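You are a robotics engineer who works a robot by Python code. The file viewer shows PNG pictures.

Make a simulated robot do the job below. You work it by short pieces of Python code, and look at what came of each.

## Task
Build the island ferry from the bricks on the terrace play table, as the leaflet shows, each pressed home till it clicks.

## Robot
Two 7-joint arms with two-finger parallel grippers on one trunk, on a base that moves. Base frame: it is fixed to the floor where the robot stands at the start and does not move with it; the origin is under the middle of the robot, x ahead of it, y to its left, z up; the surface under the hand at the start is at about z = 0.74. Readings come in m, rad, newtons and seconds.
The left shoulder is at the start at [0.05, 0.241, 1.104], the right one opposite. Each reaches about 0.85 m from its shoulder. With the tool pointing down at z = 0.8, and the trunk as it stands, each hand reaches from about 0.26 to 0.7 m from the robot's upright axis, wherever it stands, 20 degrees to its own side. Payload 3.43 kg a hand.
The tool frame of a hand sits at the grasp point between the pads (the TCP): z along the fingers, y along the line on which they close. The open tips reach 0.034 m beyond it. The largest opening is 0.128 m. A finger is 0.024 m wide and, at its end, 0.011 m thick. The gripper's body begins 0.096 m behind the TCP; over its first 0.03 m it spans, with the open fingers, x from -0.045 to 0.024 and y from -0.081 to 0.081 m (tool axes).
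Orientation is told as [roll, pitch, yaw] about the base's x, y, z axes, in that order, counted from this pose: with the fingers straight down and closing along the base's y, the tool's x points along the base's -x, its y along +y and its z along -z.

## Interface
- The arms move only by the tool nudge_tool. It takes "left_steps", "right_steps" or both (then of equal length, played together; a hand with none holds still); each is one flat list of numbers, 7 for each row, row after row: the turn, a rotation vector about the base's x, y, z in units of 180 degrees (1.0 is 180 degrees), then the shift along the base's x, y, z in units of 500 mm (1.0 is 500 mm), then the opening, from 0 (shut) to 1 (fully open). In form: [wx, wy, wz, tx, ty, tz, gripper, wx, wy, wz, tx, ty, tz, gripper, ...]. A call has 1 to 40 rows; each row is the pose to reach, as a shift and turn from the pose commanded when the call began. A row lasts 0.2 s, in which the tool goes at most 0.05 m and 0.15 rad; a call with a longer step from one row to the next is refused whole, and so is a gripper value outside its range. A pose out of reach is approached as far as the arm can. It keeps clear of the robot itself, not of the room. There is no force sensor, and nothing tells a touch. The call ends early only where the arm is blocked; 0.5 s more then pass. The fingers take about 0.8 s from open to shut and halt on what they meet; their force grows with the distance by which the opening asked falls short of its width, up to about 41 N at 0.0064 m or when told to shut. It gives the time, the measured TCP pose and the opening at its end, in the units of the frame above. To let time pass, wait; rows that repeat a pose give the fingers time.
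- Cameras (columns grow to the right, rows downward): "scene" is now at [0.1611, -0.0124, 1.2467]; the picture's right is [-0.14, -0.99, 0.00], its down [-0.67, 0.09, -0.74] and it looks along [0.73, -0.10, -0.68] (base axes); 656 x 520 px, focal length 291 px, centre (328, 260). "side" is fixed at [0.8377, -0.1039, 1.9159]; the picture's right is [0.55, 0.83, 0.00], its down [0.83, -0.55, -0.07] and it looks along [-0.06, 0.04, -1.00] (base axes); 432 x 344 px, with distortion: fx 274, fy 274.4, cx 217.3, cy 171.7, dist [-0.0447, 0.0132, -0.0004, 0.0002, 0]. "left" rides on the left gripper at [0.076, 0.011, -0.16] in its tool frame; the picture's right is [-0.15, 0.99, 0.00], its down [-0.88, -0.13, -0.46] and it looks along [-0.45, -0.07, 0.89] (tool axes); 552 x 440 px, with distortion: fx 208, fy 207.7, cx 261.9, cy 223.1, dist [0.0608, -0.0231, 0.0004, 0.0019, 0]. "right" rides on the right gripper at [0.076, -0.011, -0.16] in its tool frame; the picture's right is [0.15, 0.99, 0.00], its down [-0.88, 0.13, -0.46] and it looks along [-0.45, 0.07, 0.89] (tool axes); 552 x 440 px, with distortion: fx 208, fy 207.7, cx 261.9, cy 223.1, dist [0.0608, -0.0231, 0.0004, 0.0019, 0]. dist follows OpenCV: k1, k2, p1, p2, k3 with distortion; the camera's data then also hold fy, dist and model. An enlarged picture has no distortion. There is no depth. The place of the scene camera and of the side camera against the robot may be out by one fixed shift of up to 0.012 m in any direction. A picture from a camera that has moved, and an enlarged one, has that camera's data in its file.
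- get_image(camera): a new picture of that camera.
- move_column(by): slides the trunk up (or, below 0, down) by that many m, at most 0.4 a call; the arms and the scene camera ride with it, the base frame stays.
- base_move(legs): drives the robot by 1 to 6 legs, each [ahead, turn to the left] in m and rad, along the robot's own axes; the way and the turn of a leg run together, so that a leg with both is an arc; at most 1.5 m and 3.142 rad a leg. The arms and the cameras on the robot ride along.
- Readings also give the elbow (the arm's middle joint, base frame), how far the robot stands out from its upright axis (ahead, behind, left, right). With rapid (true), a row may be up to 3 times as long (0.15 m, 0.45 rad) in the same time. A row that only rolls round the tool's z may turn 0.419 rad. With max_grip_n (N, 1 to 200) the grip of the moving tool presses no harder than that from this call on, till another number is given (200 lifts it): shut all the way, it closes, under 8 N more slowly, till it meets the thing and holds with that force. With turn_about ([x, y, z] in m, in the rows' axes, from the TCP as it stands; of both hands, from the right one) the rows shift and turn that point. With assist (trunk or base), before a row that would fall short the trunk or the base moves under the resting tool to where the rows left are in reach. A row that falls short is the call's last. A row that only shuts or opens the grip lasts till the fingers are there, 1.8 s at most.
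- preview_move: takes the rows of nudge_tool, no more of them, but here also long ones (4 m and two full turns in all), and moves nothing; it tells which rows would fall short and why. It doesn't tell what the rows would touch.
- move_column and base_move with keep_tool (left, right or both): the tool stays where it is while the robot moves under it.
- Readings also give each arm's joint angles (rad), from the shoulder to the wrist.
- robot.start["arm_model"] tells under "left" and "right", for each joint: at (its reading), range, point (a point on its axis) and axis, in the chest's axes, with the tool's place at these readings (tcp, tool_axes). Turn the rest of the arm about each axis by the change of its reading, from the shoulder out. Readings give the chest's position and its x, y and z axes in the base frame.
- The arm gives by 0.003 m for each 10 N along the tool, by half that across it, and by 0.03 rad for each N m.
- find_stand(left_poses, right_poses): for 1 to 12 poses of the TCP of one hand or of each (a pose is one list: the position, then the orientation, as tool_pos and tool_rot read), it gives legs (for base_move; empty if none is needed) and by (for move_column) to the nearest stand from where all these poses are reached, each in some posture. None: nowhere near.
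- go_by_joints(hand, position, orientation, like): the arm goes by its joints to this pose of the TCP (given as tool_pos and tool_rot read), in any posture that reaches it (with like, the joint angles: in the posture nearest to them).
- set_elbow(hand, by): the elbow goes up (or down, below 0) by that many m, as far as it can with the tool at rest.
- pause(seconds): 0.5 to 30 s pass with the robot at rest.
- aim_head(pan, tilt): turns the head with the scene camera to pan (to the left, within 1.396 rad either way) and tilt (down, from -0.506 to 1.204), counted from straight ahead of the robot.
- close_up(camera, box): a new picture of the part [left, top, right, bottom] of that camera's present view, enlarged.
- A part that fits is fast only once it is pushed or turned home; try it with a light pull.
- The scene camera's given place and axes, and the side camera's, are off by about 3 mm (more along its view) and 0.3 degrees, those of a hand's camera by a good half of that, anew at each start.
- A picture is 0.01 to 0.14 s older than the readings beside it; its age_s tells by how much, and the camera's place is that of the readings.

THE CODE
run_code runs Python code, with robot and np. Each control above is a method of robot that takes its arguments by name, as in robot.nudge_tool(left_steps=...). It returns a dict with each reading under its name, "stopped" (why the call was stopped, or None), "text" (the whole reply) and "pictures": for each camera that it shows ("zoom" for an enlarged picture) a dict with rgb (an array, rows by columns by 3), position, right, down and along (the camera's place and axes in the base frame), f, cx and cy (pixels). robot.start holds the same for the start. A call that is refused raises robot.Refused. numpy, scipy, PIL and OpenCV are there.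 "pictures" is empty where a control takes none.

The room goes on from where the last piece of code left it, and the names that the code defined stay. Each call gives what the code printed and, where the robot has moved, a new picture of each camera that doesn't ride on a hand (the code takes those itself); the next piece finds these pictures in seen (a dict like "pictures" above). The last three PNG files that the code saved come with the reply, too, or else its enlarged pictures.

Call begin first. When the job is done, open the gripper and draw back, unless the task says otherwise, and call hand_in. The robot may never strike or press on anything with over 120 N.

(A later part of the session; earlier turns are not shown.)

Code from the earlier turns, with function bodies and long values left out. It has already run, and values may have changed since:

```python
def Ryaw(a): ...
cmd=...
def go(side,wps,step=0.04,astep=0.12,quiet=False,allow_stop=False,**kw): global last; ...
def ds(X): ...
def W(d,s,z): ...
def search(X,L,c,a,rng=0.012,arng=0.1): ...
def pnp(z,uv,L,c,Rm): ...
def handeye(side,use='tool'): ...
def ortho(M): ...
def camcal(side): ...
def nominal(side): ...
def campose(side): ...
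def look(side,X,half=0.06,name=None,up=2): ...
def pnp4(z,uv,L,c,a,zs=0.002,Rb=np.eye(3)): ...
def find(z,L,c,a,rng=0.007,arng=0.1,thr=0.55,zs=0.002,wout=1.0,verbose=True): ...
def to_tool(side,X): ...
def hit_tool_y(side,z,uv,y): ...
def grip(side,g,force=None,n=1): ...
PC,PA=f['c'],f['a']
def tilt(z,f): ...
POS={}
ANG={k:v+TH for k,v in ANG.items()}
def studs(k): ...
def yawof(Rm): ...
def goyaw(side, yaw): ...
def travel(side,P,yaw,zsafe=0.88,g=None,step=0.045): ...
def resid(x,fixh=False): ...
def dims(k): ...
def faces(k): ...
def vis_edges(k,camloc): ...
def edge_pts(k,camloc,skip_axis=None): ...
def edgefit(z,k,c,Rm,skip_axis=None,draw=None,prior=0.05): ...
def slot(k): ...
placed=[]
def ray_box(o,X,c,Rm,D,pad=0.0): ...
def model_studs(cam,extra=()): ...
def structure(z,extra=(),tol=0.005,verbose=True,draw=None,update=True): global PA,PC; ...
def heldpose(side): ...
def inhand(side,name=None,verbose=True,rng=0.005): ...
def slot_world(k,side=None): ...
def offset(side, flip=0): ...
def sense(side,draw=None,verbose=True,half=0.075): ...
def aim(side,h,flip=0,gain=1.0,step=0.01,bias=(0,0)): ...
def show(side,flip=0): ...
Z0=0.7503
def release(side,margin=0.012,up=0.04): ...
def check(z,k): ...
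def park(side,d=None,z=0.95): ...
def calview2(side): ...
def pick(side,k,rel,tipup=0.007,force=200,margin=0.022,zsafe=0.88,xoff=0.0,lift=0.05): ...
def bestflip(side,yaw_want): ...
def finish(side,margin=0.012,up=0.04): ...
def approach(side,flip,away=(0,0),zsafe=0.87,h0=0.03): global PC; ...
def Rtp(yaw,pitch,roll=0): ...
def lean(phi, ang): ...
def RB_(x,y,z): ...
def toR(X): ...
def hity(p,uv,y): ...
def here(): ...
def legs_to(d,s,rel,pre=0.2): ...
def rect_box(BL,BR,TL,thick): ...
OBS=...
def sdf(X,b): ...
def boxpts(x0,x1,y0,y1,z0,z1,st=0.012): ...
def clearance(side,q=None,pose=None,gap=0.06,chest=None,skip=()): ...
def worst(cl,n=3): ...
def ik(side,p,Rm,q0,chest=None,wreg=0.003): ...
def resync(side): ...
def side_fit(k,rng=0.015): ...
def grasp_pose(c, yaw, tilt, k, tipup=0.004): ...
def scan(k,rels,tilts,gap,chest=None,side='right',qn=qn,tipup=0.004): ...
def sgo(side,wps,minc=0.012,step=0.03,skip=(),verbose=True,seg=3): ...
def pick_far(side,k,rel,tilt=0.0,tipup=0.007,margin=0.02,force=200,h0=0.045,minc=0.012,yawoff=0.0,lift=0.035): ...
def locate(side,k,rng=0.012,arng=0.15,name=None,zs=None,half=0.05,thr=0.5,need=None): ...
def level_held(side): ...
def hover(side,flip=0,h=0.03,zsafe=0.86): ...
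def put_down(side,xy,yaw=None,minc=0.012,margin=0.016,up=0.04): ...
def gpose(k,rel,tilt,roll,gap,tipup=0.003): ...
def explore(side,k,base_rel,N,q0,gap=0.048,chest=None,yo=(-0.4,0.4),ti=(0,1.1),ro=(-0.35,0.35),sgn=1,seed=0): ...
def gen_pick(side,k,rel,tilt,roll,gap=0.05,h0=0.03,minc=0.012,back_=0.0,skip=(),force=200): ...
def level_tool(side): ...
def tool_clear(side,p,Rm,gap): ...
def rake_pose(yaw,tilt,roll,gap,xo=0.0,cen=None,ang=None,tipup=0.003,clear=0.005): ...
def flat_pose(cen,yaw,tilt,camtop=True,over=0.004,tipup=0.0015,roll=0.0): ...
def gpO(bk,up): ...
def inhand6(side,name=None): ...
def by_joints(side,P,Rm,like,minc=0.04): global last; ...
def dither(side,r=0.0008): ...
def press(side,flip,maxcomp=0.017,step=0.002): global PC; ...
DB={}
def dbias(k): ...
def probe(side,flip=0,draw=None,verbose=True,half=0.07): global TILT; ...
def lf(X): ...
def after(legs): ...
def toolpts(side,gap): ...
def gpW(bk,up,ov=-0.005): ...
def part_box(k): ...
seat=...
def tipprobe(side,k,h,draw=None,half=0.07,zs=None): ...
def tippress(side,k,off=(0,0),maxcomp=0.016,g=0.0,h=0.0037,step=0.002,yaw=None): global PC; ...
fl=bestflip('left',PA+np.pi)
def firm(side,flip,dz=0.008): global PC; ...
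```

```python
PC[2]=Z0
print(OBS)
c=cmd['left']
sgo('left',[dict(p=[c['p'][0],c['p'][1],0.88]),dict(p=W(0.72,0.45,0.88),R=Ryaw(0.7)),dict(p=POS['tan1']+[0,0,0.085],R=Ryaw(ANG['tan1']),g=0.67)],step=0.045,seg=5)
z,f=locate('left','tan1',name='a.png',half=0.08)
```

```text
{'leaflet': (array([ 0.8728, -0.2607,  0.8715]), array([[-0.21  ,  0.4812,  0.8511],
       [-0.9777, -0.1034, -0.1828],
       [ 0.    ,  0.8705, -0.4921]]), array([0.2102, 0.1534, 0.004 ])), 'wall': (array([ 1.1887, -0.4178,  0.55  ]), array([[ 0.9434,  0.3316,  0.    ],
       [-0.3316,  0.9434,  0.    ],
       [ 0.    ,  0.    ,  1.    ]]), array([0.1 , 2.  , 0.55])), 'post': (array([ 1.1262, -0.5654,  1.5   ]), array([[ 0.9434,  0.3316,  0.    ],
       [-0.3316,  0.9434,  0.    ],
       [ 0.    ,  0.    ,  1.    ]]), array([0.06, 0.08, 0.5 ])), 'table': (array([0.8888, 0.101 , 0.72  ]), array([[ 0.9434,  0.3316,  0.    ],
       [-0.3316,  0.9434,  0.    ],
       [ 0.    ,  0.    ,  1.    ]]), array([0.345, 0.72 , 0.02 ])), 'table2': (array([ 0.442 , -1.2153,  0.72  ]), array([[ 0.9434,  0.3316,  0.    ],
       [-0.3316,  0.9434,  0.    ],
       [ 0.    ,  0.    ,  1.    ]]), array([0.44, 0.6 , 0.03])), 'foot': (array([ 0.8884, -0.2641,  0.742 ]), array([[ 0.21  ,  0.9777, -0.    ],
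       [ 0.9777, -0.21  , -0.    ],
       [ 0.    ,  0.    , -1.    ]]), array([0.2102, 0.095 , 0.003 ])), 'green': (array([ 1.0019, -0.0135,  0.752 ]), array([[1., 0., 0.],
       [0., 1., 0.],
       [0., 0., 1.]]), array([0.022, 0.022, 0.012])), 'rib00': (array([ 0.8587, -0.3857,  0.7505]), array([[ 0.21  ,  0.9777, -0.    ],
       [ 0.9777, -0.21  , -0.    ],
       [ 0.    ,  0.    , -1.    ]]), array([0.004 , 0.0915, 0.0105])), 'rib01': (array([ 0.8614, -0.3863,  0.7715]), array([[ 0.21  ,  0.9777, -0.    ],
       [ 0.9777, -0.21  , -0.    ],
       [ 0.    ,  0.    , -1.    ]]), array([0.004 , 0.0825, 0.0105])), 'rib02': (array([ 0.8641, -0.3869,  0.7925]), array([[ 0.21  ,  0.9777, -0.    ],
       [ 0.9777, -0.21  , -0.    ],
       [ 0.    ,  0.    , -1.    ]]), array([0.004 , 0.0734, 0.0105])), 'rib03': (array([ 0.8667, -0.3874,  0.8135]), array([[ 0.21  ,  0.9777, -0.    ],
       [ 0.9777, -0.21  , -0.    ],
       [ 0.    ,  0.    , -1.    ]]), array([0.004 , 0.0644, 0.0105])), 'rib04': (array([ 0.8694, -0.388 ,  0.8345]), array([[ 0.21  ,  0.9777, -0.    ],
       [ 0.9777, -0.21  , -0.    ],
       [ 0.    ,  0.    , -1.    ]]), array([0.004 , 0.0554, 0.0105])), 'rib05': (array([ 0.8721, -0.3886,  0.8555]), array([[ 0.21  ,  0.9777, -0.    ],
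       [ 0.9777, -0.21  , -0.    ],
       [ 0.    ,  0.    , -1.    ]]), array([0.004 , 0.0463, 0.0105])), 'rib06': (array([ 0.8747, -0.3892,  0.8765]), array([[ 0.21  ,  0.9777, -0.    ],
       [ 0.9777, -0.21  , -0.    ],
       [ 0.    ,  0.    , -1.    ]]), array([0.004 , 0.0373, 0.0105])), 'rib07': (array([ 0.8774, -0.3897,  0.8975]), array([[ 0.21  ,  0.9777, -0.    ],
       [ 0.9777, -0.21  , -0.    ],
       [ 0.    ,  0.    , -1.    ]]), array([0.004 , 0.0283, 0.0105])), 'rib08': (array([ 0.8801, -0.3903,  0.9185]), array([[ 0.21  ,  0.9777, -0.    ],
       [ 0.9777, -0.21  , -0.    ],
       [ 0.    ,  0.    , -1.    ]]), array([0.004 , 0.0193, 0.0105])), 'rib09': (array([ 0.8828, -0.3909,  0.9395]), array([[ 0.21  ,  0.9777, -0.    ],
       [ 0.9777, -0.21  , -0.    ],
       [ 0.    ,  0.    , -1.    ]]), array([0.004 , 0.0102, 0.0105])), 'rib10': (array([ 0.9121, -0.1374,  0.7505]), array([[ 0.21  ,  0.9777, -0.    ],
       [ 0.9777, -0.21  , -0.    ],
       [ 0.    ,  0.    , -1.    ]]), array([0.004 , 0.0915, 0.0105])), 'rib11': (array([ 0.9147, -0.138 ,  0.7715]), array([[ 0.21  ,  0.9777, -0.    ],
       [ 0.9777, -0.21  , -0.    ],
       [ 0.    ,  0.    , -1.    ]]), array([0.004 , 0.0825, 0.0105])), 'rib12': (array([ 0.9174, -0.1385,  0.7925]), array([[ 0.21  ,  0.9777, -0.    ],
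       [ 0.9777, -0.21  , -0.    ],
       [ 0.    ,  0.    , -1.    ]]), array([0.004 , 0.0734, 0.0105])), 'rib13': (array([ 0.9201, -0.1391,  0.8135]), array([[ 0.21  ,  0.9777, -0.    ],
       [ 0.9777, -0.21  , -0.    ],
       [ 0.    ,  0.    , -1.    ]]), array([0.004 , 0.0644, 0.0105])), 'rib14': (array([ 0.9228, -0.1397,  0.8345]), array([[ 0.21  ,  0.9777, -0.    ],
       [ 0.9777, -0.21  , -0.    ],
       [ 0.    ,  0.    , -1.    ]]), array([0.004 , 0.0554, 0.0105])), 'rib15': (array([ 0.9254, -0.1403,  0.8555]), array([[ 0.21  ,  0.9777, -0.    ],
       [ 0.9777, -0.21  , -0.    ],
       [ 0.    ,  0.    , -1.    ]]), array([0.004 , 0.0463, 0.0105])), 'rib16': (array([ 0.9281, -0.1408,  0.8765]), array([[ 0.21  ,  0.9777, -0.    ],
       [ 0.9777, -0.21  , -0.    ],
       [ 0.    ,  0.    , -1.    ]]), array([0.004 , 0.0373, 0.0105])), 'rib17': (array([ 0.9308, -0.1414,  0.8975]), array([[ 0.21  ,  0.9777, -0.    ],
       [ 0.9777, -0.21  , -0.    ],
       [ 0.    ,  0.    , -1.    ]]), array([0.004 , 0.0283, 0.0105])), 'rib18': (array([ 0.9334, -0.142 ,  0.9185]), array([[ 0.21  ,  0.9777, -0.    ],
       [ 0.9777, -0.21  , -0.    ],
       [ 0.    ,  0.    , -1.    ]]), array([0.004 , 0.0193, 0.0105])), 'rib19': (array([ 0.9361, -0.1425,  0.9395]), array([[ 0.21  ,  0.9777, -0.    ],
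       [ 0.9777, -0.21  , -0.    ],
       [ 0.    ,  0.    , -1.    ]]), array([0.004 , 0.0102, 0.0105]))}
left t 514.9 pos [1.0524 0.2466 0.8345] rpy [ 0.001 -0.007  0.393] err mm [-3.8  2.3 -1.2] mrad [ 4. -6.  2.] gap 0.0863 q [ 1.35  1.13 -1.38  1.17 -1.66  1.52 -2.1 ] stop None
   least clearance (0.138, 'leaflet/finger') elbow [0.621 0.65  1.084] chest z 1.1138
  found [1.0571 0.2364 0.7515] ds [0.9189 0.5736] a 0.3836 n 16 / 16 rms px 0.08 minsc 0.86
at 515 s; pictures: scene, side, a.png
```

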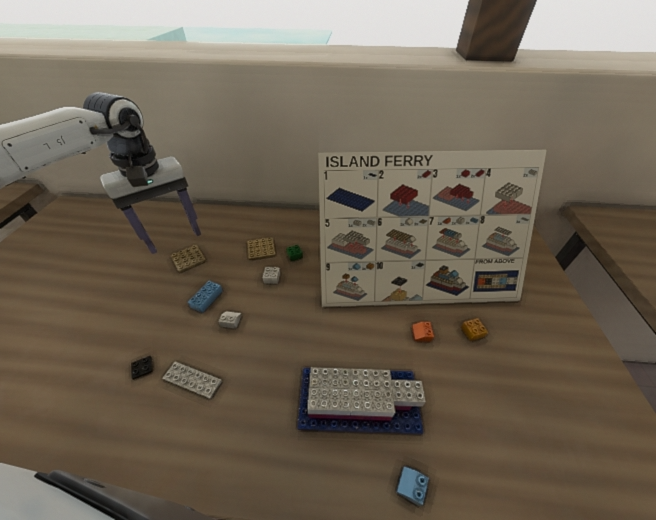

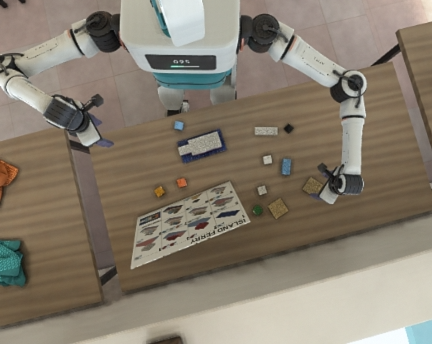

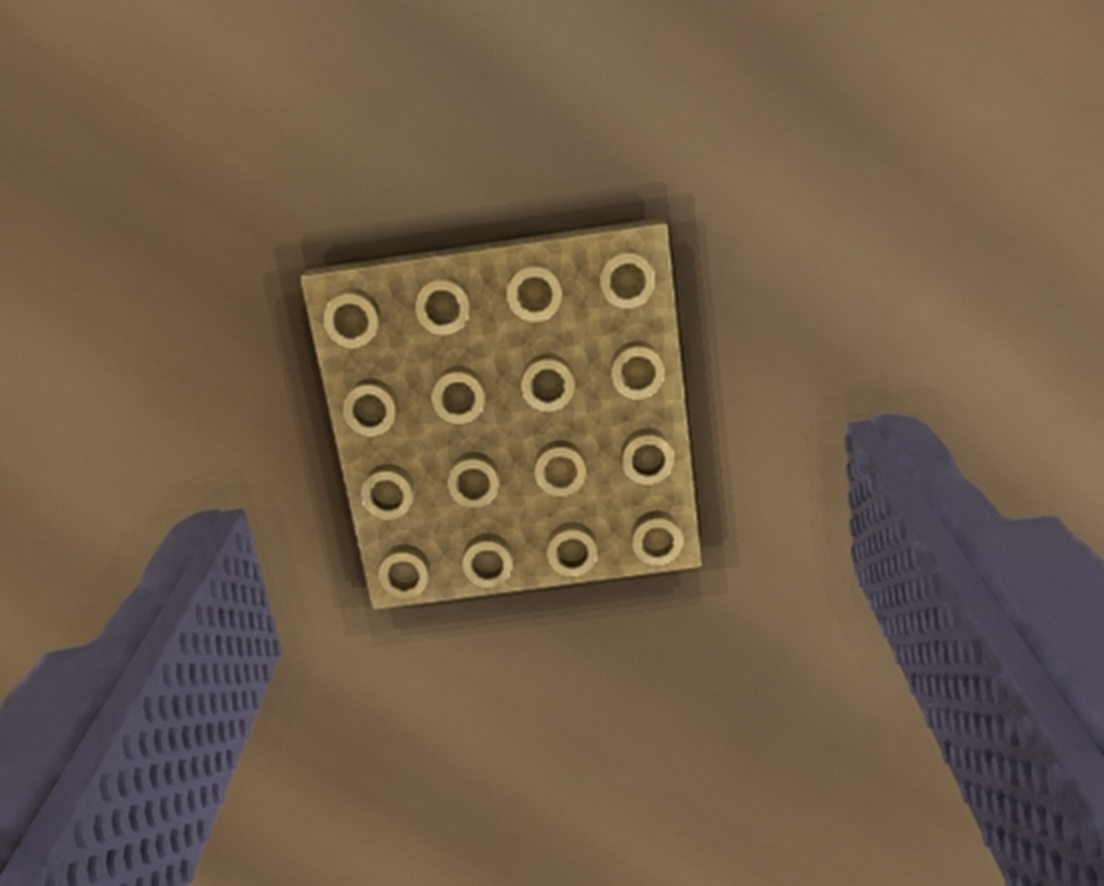

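```python
pick('left','tan1',0.0,tipup=0.0009,margin=0.02,zsafe=0.81,lift=0.04)
```

```text
left t 515.8 pos [1.0559 0.2388 0.816 ] rpy [ 0.    -0.005  0.385] err mm [-1.2  2.4  0.3] mrad [ 2. -5.  1.] gap 0.0832 q [ 1.32  1.1  -1.38  1.14 -1.66  1.49 -2.11] stop None
  found [1.0559 0.2374 0.7503] ds [0.9174 0.5741] a 0.3856 n 16 / 16 rms px 0.11 minsc 0.87
  found [1.0562 0.2385 0.7495] ds [0.9174 0.5752] a 0.3884 n 16 / 16 rms px 0.1 minsc 0.88
  found [1.0554 0.2384 0.7505] ds [0.9166 0.5748] a 0.3899 n 16 / 16 rms px 0.09 minsc 0.88
  found [1.0548 0.2384 0.7508] ds [0.916  0.5747] a 0.3919 n 16 / 16 rms px 0.09 minsc 0.87
  in hand mm [ 0.77  0.37 23.89] ring [ 0.68  0.35 24.28] a 0.0023 0.0018 n 16 tilt(tool x,y) [ 0.005 -0.003] fit 0.25 0.77
gap 0.0627
left t 520.3 pos [1.054  0.2378 0.8149] rpy [-0.001 -0.003  0.392] err mm [-1.5 -0.6 -0.2] mrad [ 0. -3.  2.] gap 0.0627 q [ 1.31  1.1  -1.37  1.15 -1.67  1.49 -2.1 ] stop None
  in hand mm [-0.13 -0.01 24.  ] ring [-0.14 -0.02 24.19] a -0.0005 -0.0013 n 16 tilt(tool x,y) [ 0.004 -0.003] fit 0.28 0.71
at 520 s; pictures: scene, side, c.png
```

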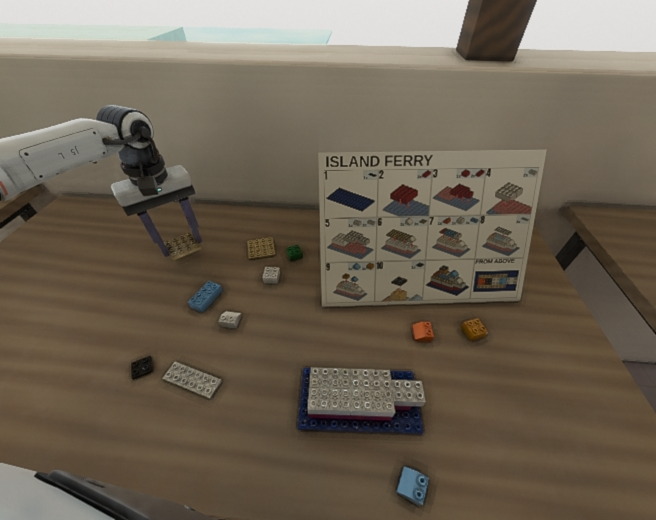

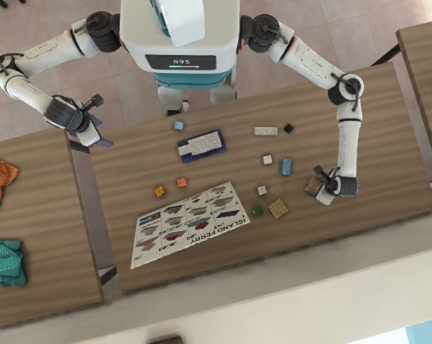

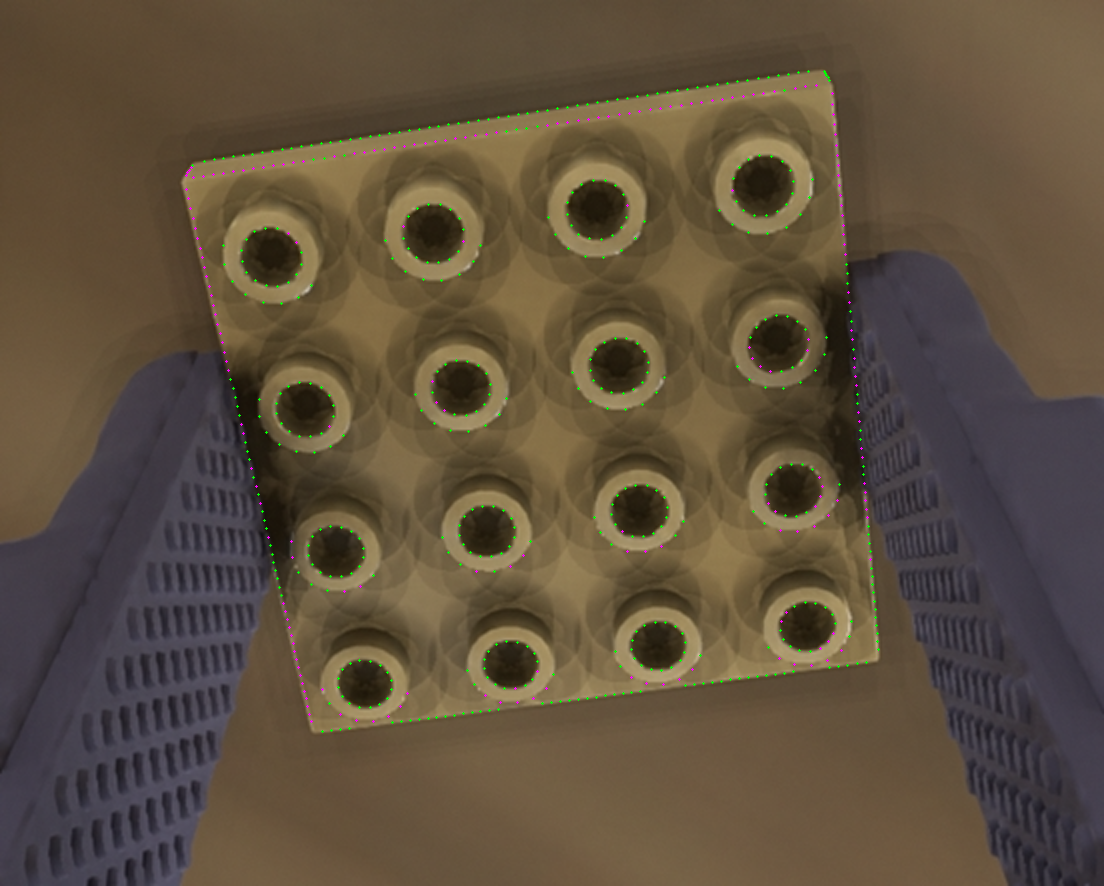

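```python
level_held('left'); c=cmd['left']
sgo('left',[dict(p=[c['p'][0]-0.02,c['p'][1],0.87]),dict(p=W(0.70,0.42,0.88),R=Ryaw(0.9))],step=0.045,seg=5)
fl=bestflip('left',PA+np.pi); print(fl)
approach('left',fl,away=(0,0),zsafe=0.88)
```

```text
left t 523.0 pos [0.7979 0.1631 0.878 ] rpy [ 0.002 -0.006  0.896] err mm [-1.8 -1.  -2. ] mrad [ 6. -2. -4.] gap 0.0627 q [ 1.31  1.32 -1.29  2.26 -1.6   1.64 -0.7 ] stop None
   least clearance (0.177, 'green/finger') elbow [0.573 0.693 1.094] chest z 1.1138
3.141592653589793
left t 525.2 pos [ 0.6392 -0.0718  0.8485] rpy [ 0.004 -0.002  1.282] err mm [-2.  -0.  -0.6] mrad [ 3.  3. -6.] gap 0.0627 q [ 1.35  0.33 -1.45  2.   -1.74  1.7   0.39] stop None
z 0.8491 rd 0.8485 | off [ 0.76 -0.9  29.76] yaw -0.0051 | hand [ 0.1 -0.1 23.9] | PCz 0.7507 n 24 e 0.14 tilt [ 1. -1.]
z 0.8463 rd 0.8460 | off [-1.    0.41 26.59] yaw 0.0038 | hand [ 0.1 -0.1 23.9] | PCz 0.7511 n 21 e 0.12 tilt [ 1. -1.]
z 0.8458 rd 0.8458 | off [-0.1   0.25 26.48] yaw 0.0028 | hand [ 0.1 -0.1 23.9] | PCz 0.7506 n 23 e 0.12 tilt [ 1. -0.]
z 0.8283 rd 0.8284 | off [-0.79 -0.77  8.64] yaw 0.0032 | hand [ 0.1 -0.1 23.9] | PCz 0.7509 n 21 e 0.14 tilt [ 0. -0.]
z 0.8264 rd 0.8259 | off [-0.78 -0.62  6.56] yaw -0.0063 | hand [ 0.1 -0.1 23.9] | PCz 0.7512 n 19 e 0.14 tilt [ 1. -0.]
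z 0.8261 rd 0.8256 | off [ 0.22 -0.61  6.44] yaw -0.0025 | hand [ 0.1 -0.1 23.9] | PCz 0.7509 n 20 e 0.13 tilt [ 1. -0.]
at 528 s; pictures: scene, side, a.png
```

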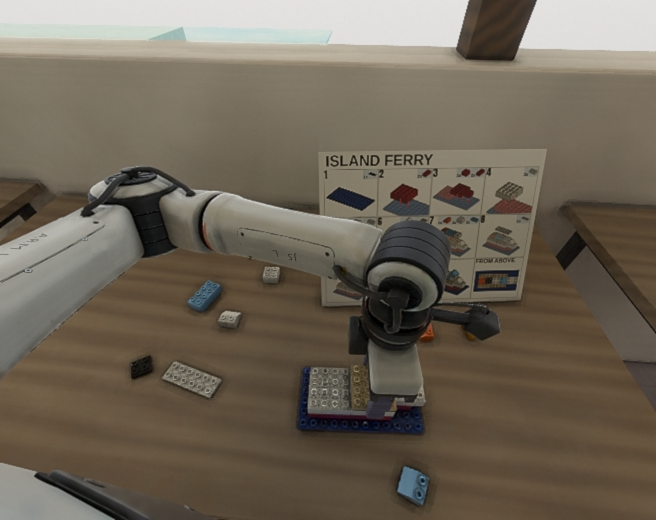

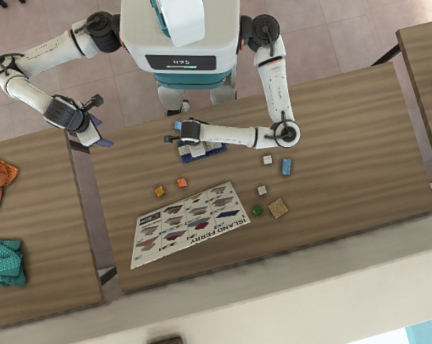

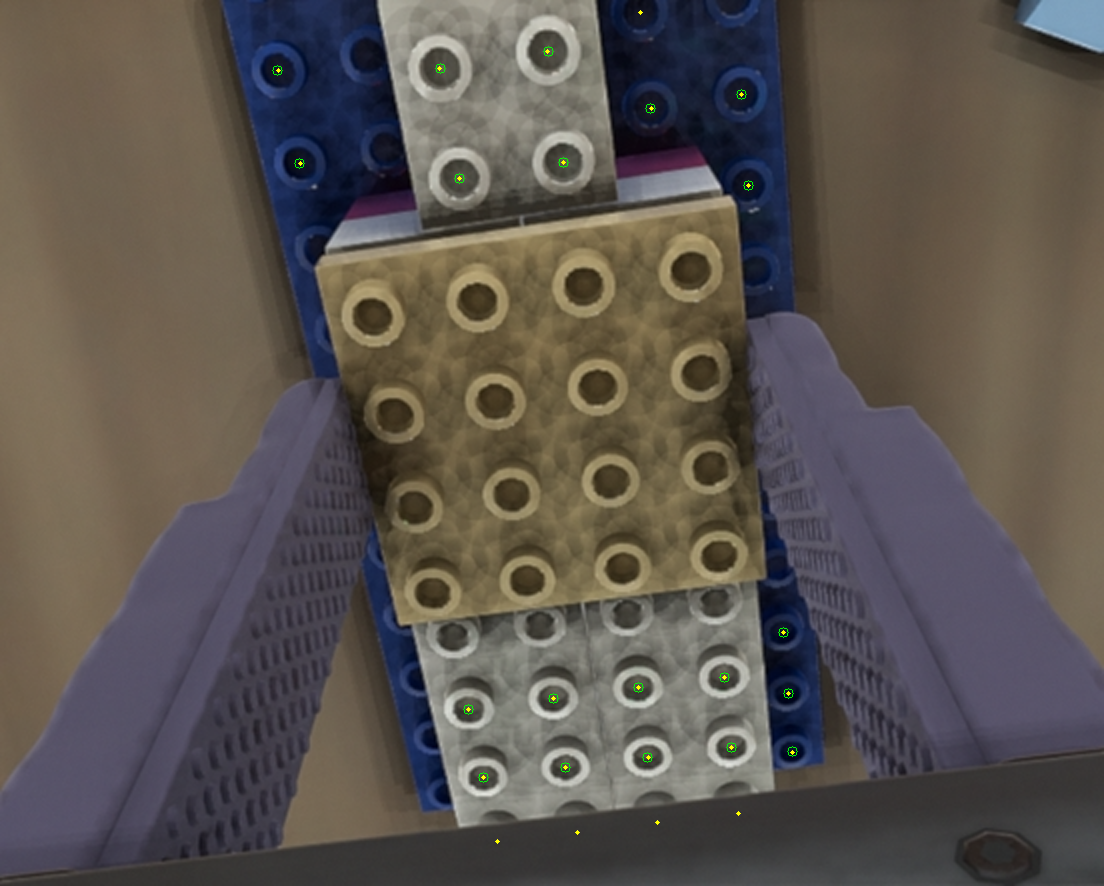

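```python
ck=press('left',fl,maxcomp=0.013)
```

```text
z 0.8228 rd 0.8238 | off [-0.01 -0.05  3.68] yaw 0.0009 | hand [ 0.1 -0.1 23.9] | PCz 0.7505 n 24 e 0.20 tilt [ 2. -1.]
z 0.8208 rd 0.8237 | off [-0.01 -0.04  3.64] yaw 0.0007 | hand [ 0.1 -0.1 23.9] | PCz 0.7485 n 24 e 0.20 tilt [ 1. -1.]
z 0.8188 rd 0.8235 | off [ 0.01 -0.05  3.57] yaw 0.0001 | hand [ 0.1 -0.1 23.9] | PCz 0.7466 n 22 e 0.20 tilt [-0. -3.]
z 0.8168 rd 0.8234 | off [ 0.   -0.04  3.52] yaw -0.0001 | hand [ 0.1 -0.1 23.9] | PCz 0.7446 n 23 e 0.23 tilt [-2. -4.]
z 0.8148 rd 0.8233 | off [-0.01 -0.04  3.5 ] yaw -0.0003 | hand [ 0.1 -0.1 23.9] | PCz 0.7426 n 24 e 0.33 tilt [-3. -7.]
z 0.8128 rd 0.8217 | off [ 0.01 -0.03  3.37] yaw -0.0004 | hand [ 0.1 -0.1 23.9] | PCz 0.7408 n 23 e 0.26 tilt [-3. -5.]
  wiggle
z 0.8128 rd 0.8216 | off [-0.   -0.02  3.31] yaw -0.0005 | hand [ 0.1 -0.1 23.9] | PCz 0.7408 n 24 e 0.30 tilt [-3. -6.]
z 0.8108 rd 0.8216 | off [-0.01 -0.    3.11] yaw -0.0003 | hand [ 0.1 -0.1 23.9] | PCz 0.7390 n 24 e 0.24 tilt [-4. -3.]
z 0.8088 rd 0.8215 | off [-0.    0.    3.06] yaw -0.0002 | hand [ 0.1 -0.1 23.9] | PCz 0.7371 n 24 e 0.27 tilt [-5. -4.]
z 0.8191 rd 0.8215 | off [-0.01  0.01  3.06] yaw -0.0001 | hand [ 0.1 -0.1 23.9] | PCz 0.7473 n 24 e 0.28 tilt [-5. -4.]
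z 0.8221 rd 0.8215 | off [ 0.   -0.    3.08] yaw -0.0002 | hand [ 0.1 -0.1 23.9] | PCz 0.7503 n 23 e 0.25 tilt [-4. -3.]
clicked False comp mm 13.8
at 535 s; pictures: scene, side, a.png
```

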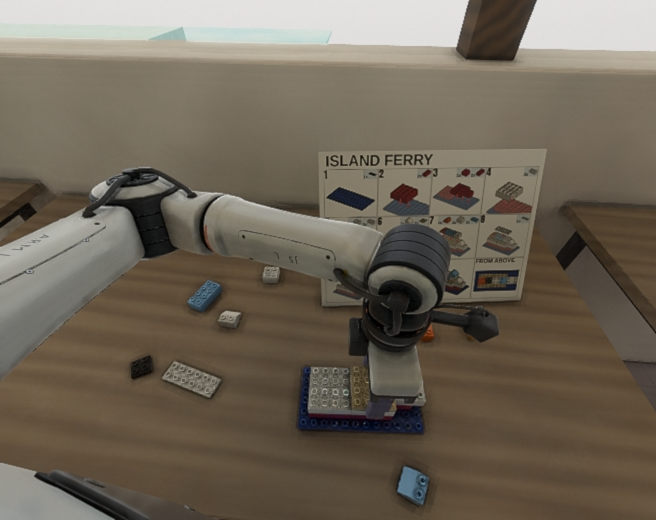

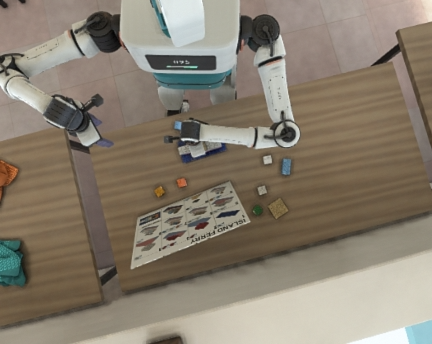

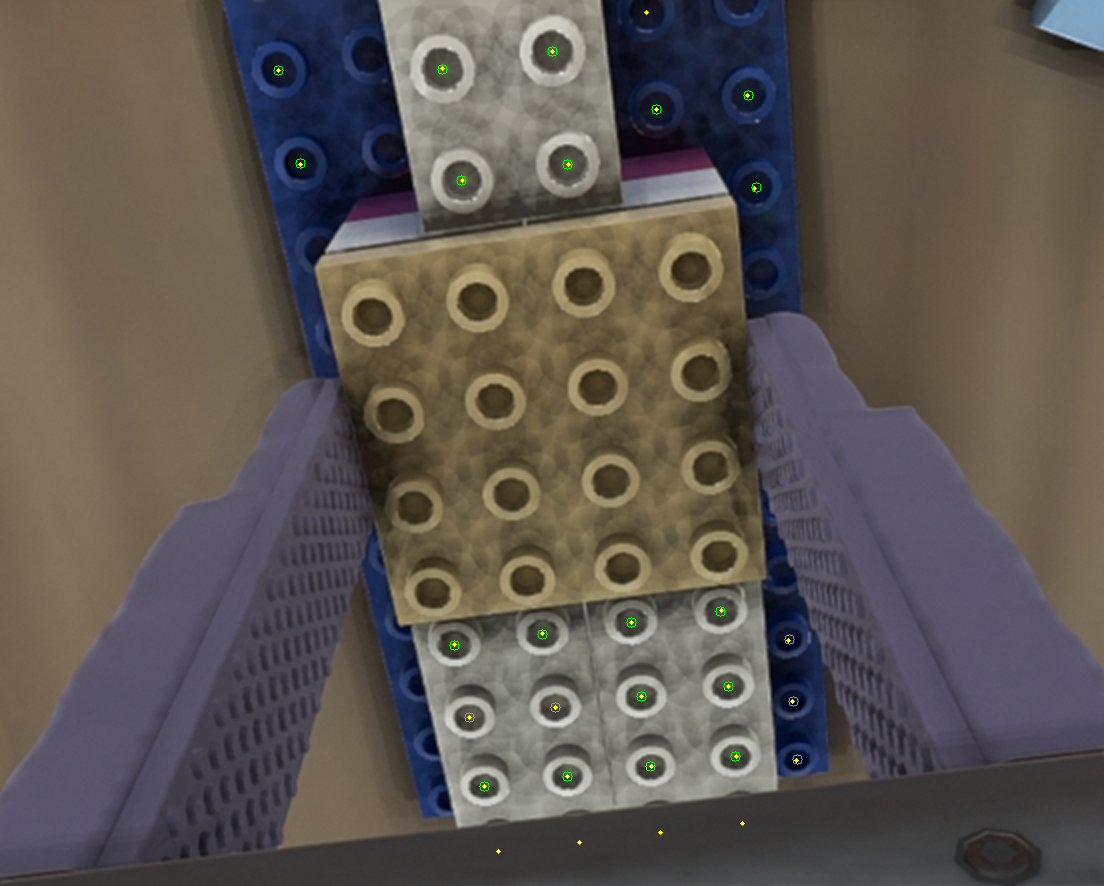

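```python
release('left',0.012,0.02); PC[2]=Z0
seat('left','tan1')
ok=tippress('left','tan1',maxcomp=0.023,h=0.003,step=0.0025)
grip('left',0.67); seat('left','tan1',draw='b.png')
```

```text
struct shift mm [-0.36 -0.13  1.2 ] da -0.0003 n 32 / 32 / 43 e 0.27
check tan1 [-0.04  0.06  2.81] yaw 0.0004 n 16
z 0.8420 rd 0.8408 PCz 0.7515 n 21 | tip over seat 11.0 | part [0.08 0.05 3.27] n 9
z 0.8345 rd 0.8328 PCz 0.7512 n 20 | tip over seat 3.8 | part [0.02 0.06 3.21] n 9
z 0.8320 rd 0.8329 PCz 0.7499 n 17 | tip over seat 2.6 | part [0.13 0.05 3.32] n 9
z 0.8295 rd 0.8329 PCz 0.7477 n 18 | tip over seat 2.3 | part [0.09 0.1  2.97] n 9
z 0.8270 rd 0.8329 PCz 0.7454 n 18 | tip over seat 2.1 | part [0.09 0.09 2.8 ] n 9
z 0.8245 rd 0.8329 PCz 0.7430 n 17 | tip over seat 2.0 | part [0.1  0.1  2.74] n 9
z 0.8220 rd 0.8329 PCz 0.7405 n 18 | tip over seat 2.0 | part [0.13 0.11 2.73] n 9
z 0.8195 rd 0.8328 PCz 0.7379 n 19 | tip over seat 2.0 | part [0.14 0.07 2.81] n 9
z 0.8170 rd 0.8328 PCz 0.7355 n 19 | tip over seat 2.0 | part [0.16 0.1  2.84] n 9
z 0.8145 rd 0.8326 PCz 0.7332 n 16 | tip over seat 1.8 | part [0.17 0.17 2.6 ] n 9
z 0.8120 rd 0.8290 PCz 0.7332 n 17 | tip over seat -0.7 | part [0.19 0.18 0.16] n 9
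comp 18.0 ok True
  struct shift mm [ 0.44 -0.61 -0.75] da -0.0008 n 32 / 32 / 43 e 0.27
check tan1 [-0.01  0.06 -0.01] yaw -0.0005 n 16
at 545 s; pictures: scene, side, a.png, b.png
```

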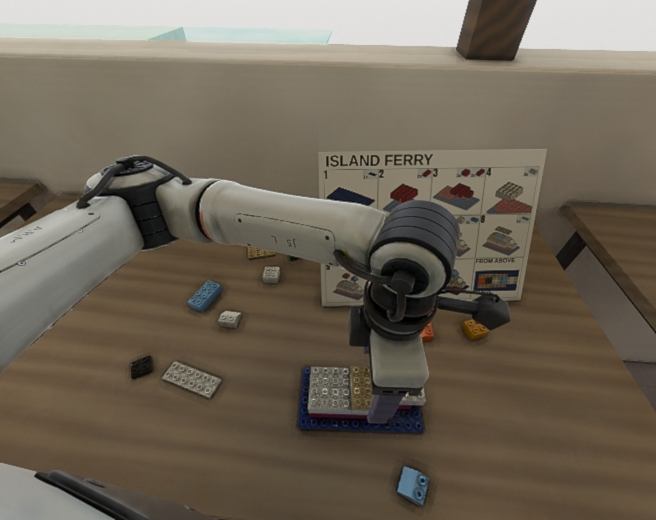

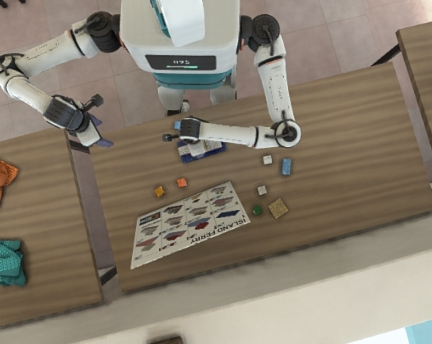

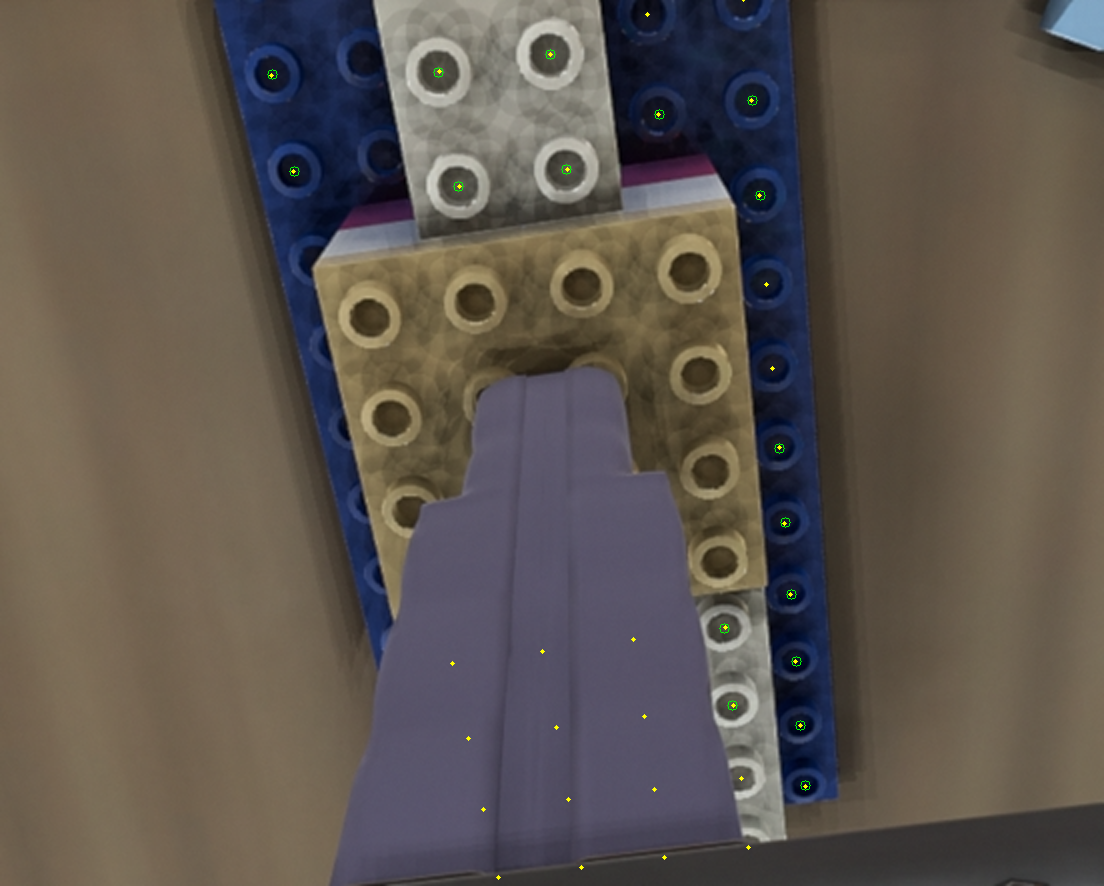

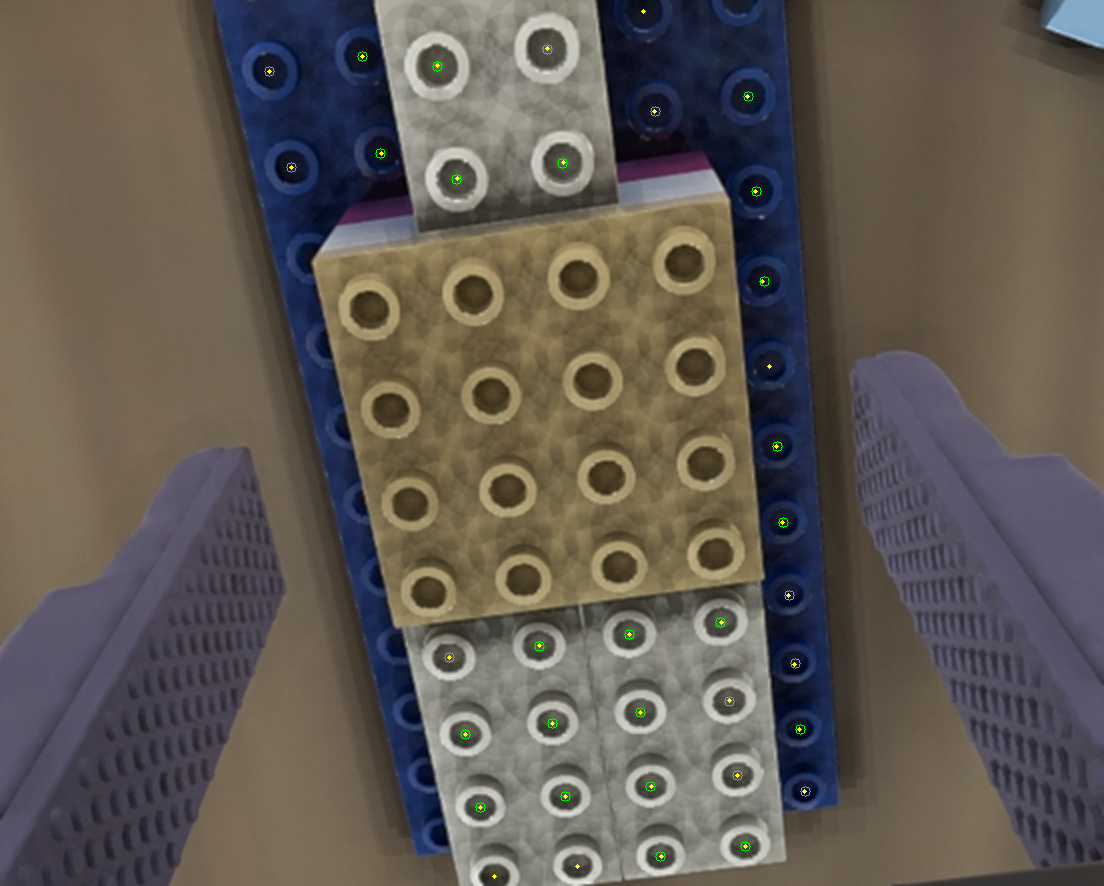

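```python
placed.append('tan1'); PC[2]=Z0
c=cmd['left']; POS['tan2']+=[0.001,-0.005,0]
sgo('left',[dict(p=[c['p'][0],c['p'][1],0.88]),dict(p=W(0.72,0.45,0.88),R=Ryaw(0.6)),dict(p=W(0.86,0.46,0.86),R=Ryaw(0.1)),dict(p=POS['tan2']+[0,0,0.085],R=Ryaw(ANG['tan2']),g=0.65)],step=0.045,seg=5)
z,f=locate('left','tan2',name='a.png',half=0.10)
```

```text
left t 551.4 pos [1.0476 0.067  0.8345] rpy [-0.001  0.004 -0.013] err mm [-1.6  2.5 -1.2] mrad [-1.  4. -3.] gap 0.0828 q [ 1.4   0.68 -1.35  0.92 -1.74  1.58 -2.32] stop None
   least clearance (0.039, 'green/finger') elbow [0.695 0.533 1.073] chest z 1.1129
  found [1.0483 0.0636 0.7516] ds [0.9679 0.4077] a -0.0135 n 16 / 16 rms px 0.06 minsc 0.84
at 551 s; pictures: scene, side, a.png
```

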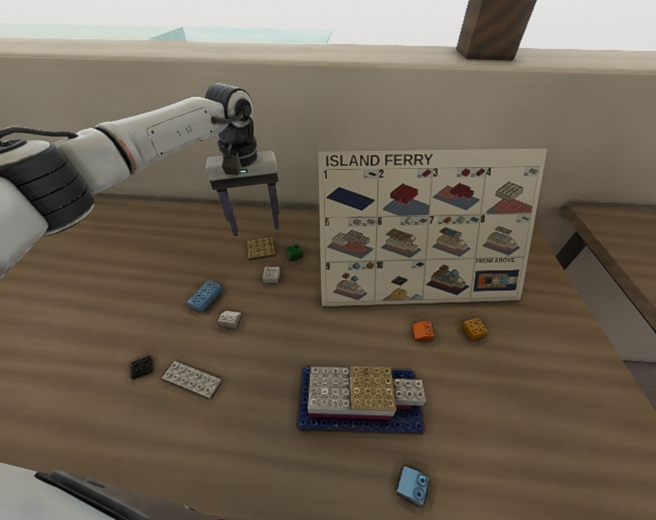

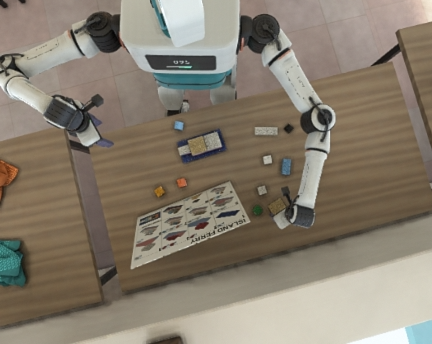

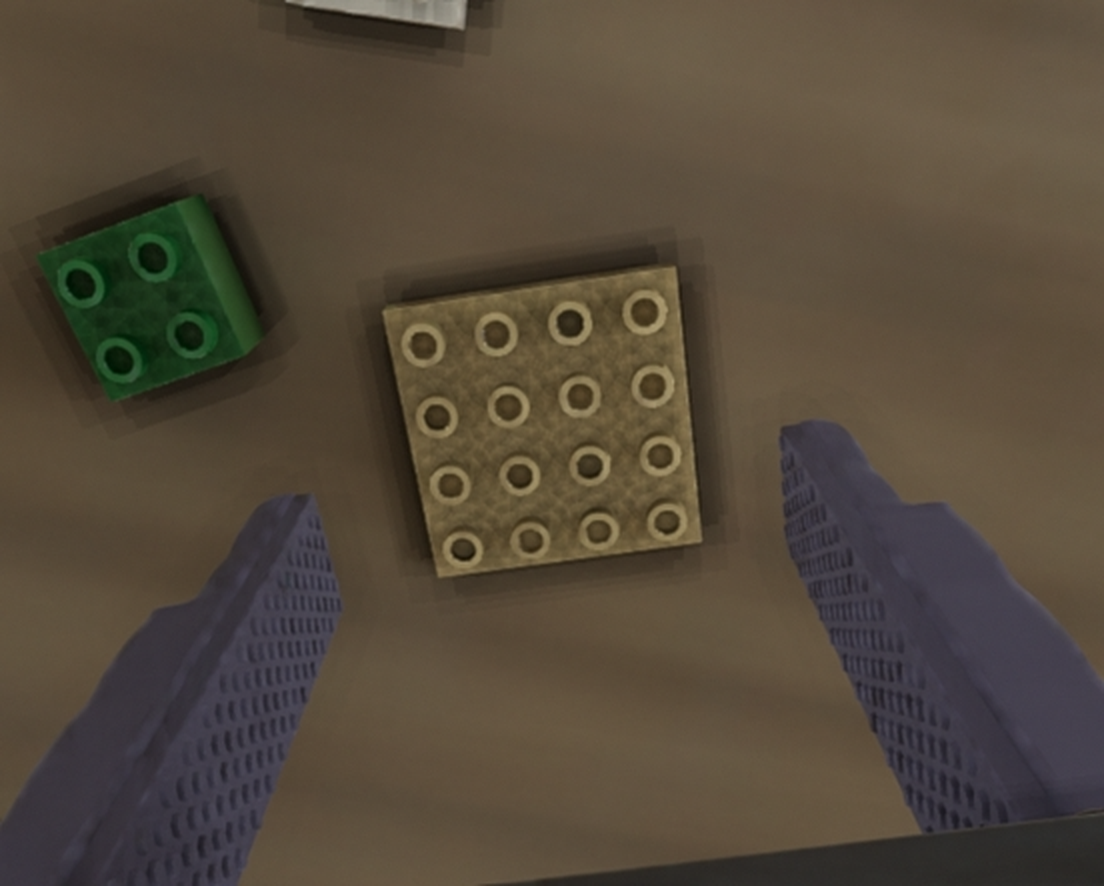

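```python
pick('left','tan2',0.0,tipup=0.0012,margin=0.014,zsafe=0.81,lift=0.05)
```

```text
left t 552.2 pos [1.0462 0.0658 0.816 ] rpy [-0.001 -0.004 -0.011] err mm [-2.1  2.2  0.3] mrad [-1. -4.  3.] gap 0.077 q [ 1.37  0.68 -1.36  0.92 -1.75  1.53 -2.31] stop None
  found [1.0471 0.0639 0.7503] ds [0.9667 0.4075] a -0.017 n 16 / 16 rms px 0.07 minsc 0.85
  found [1.0466 0.0637 0.7514] ds [0.9662 0.4072] a -0.0108 n 16 / 16 rms px 0.11 minsc 0.77
  found [1.0471 0.0641 0.7497] ds [0.9666 0.4077] a -0.0148 n 16 / 16 rms px 0.13 minsc 0.78
  found [1.0473 0.0637 0.7502] ds [0.967  0.4074] a -0.0184 n 16 / 16 rms px 0.15 minsc 0.77
  in hand mm [-0.31 -0.34 24.73] ring [-0.33 -0.34 25.02] a -0.0024 -0.0034 n 16 tilt(tool x,y) [ 0.006 -0.004] fit 0.27 0.78
gap 0.0626
left t 556.4 pos [1.0444 0.0645 0.8247] rpy [ 0.    -0.004 -0.017] err mm [-2.6  0.5 -0.5] mrad [-0. -4. -2.] gap 0.0626 q [ 1.38  0.68 -1.36  0.94 -1.74  1.55 -2.31] stop None
  in hand mm [-0.32 -0.01 24.71] ring [-0.28  0.01 24.85] a 0.003 0.0024 n 16 tilt(tool x,y) [ 0.006 -0.001] fit 0.32 0.66
at 556 s; pictures: scene, side, c.png
```

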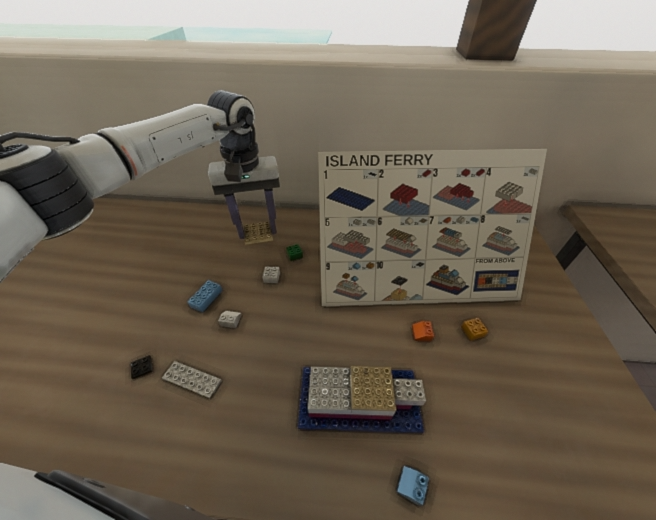

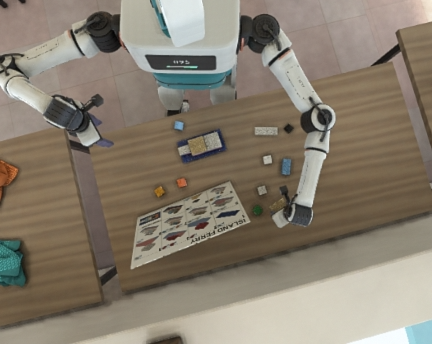

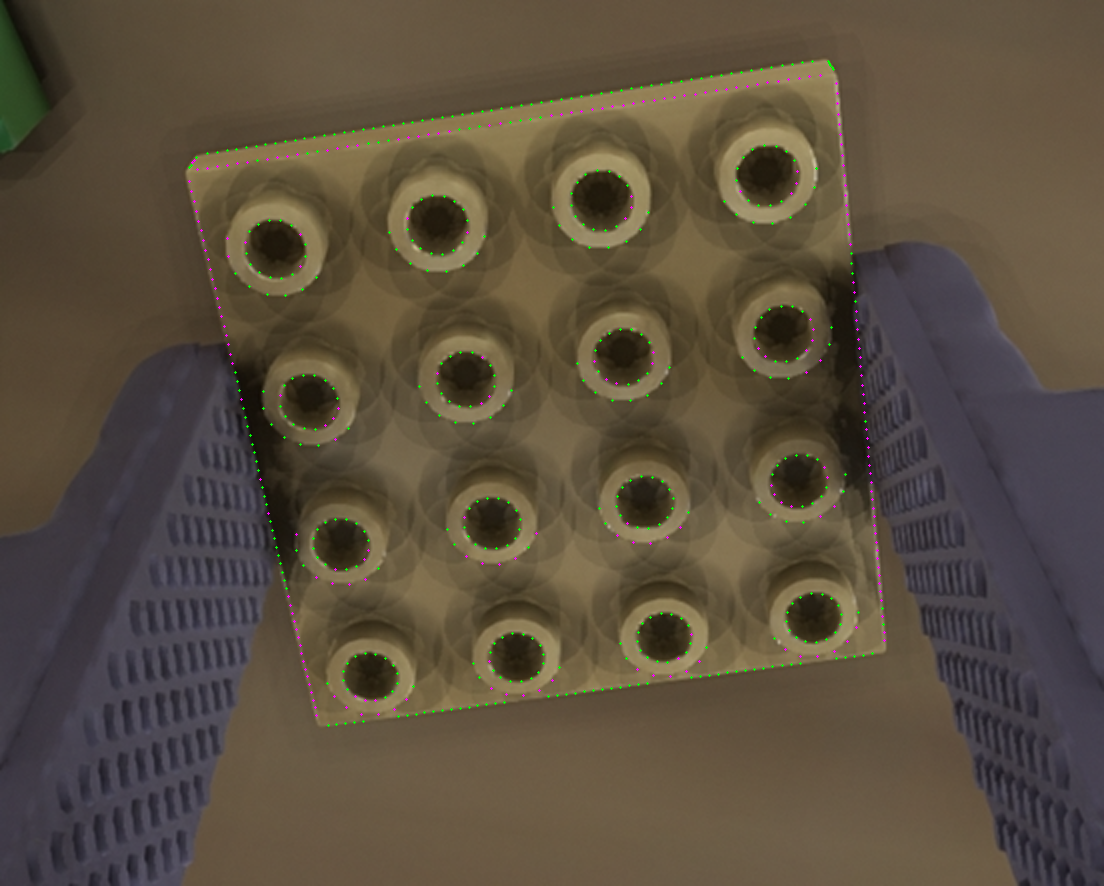

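```python
level_held('left'); c=cmd['left']
sgo('left',[dict(p=W(0.86,0.46,0.86),R=Ryaw(0.1)),dict(p=W(0.70,0.42,0.88),R=Ryaw(0.8))],step=0.045,seg=5)
fl=bestflip('left',PA+np.pi); print(fl)
approach('left',fl,away=(-0.8,0),zsafe=0.88)
```

```text
left t 559.1 pos [0.7975 0.1636 0.8794] rpy [-0.002 -0.007  0.799] err mm [-2.2 -0.5 -0.6] mrad [ 4. -6. -1.] gap 0.0626 q [ 1.32  1.33 -1.29  2.27 -1.6   1.64 -0.8 ] stop None
   least clearance (0.138, 'green/finger') elbow [0.572 0.693 1.096] chest z 1.1138
3.141592653589793
left t 561.2 pos [ 0.6588 -0.0132  0.8487] rpy [ 0.004 -0.001  1.281] err mm [-1.7 -0.5 -1.1] mrad [ 2.  4. -5.] gap 0.0626 q [ 1.35  0.54 -1.44  2.19 -1.71  1.7   0.37] stop None
z 0.8498 rd 0.8487 | off [ 1.14 -0.18 29.27] yaw -0.0041 | hand [-0.1 -0.1 24.5] | PCz 0.7512 n 8 e 0.07 tilt [0. 2.]
z 0.8475 rd 0.8467 | off [-0.87 -0.22 27.05] yaw 0.0052 | hand [-0.1 -0.1 24.5] | PCz 0.7512 n 7 e 0.10 tilt [2. 2.]
z 0.8295 rd 0.8300 | off [-0.86  0.33  9.02] yaw 0.0031 | hand [-0.1 -0.1 24.6] | PCz 0.7511 n 7 e 0.08 tilt [4. 3.]
z 0.8273 rd 0.8279 | off [-0.92 -0.68  7.22] yaw 0.0034 | hand [-0.1 -0.1 24.6] | PCz 0.7507 n 7 e 0.07 tilt [6. 8.]
z 0.8262 rd 0.8266 | off [-0.06  0.32  6.17] yaw -0.0040 | hand [-0.1 -0.1 24.5] | PCz 0.7507 n 8 e 0.13 tilt [1. 4.]
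at 564 s; pictures: scene, side, a.png
```

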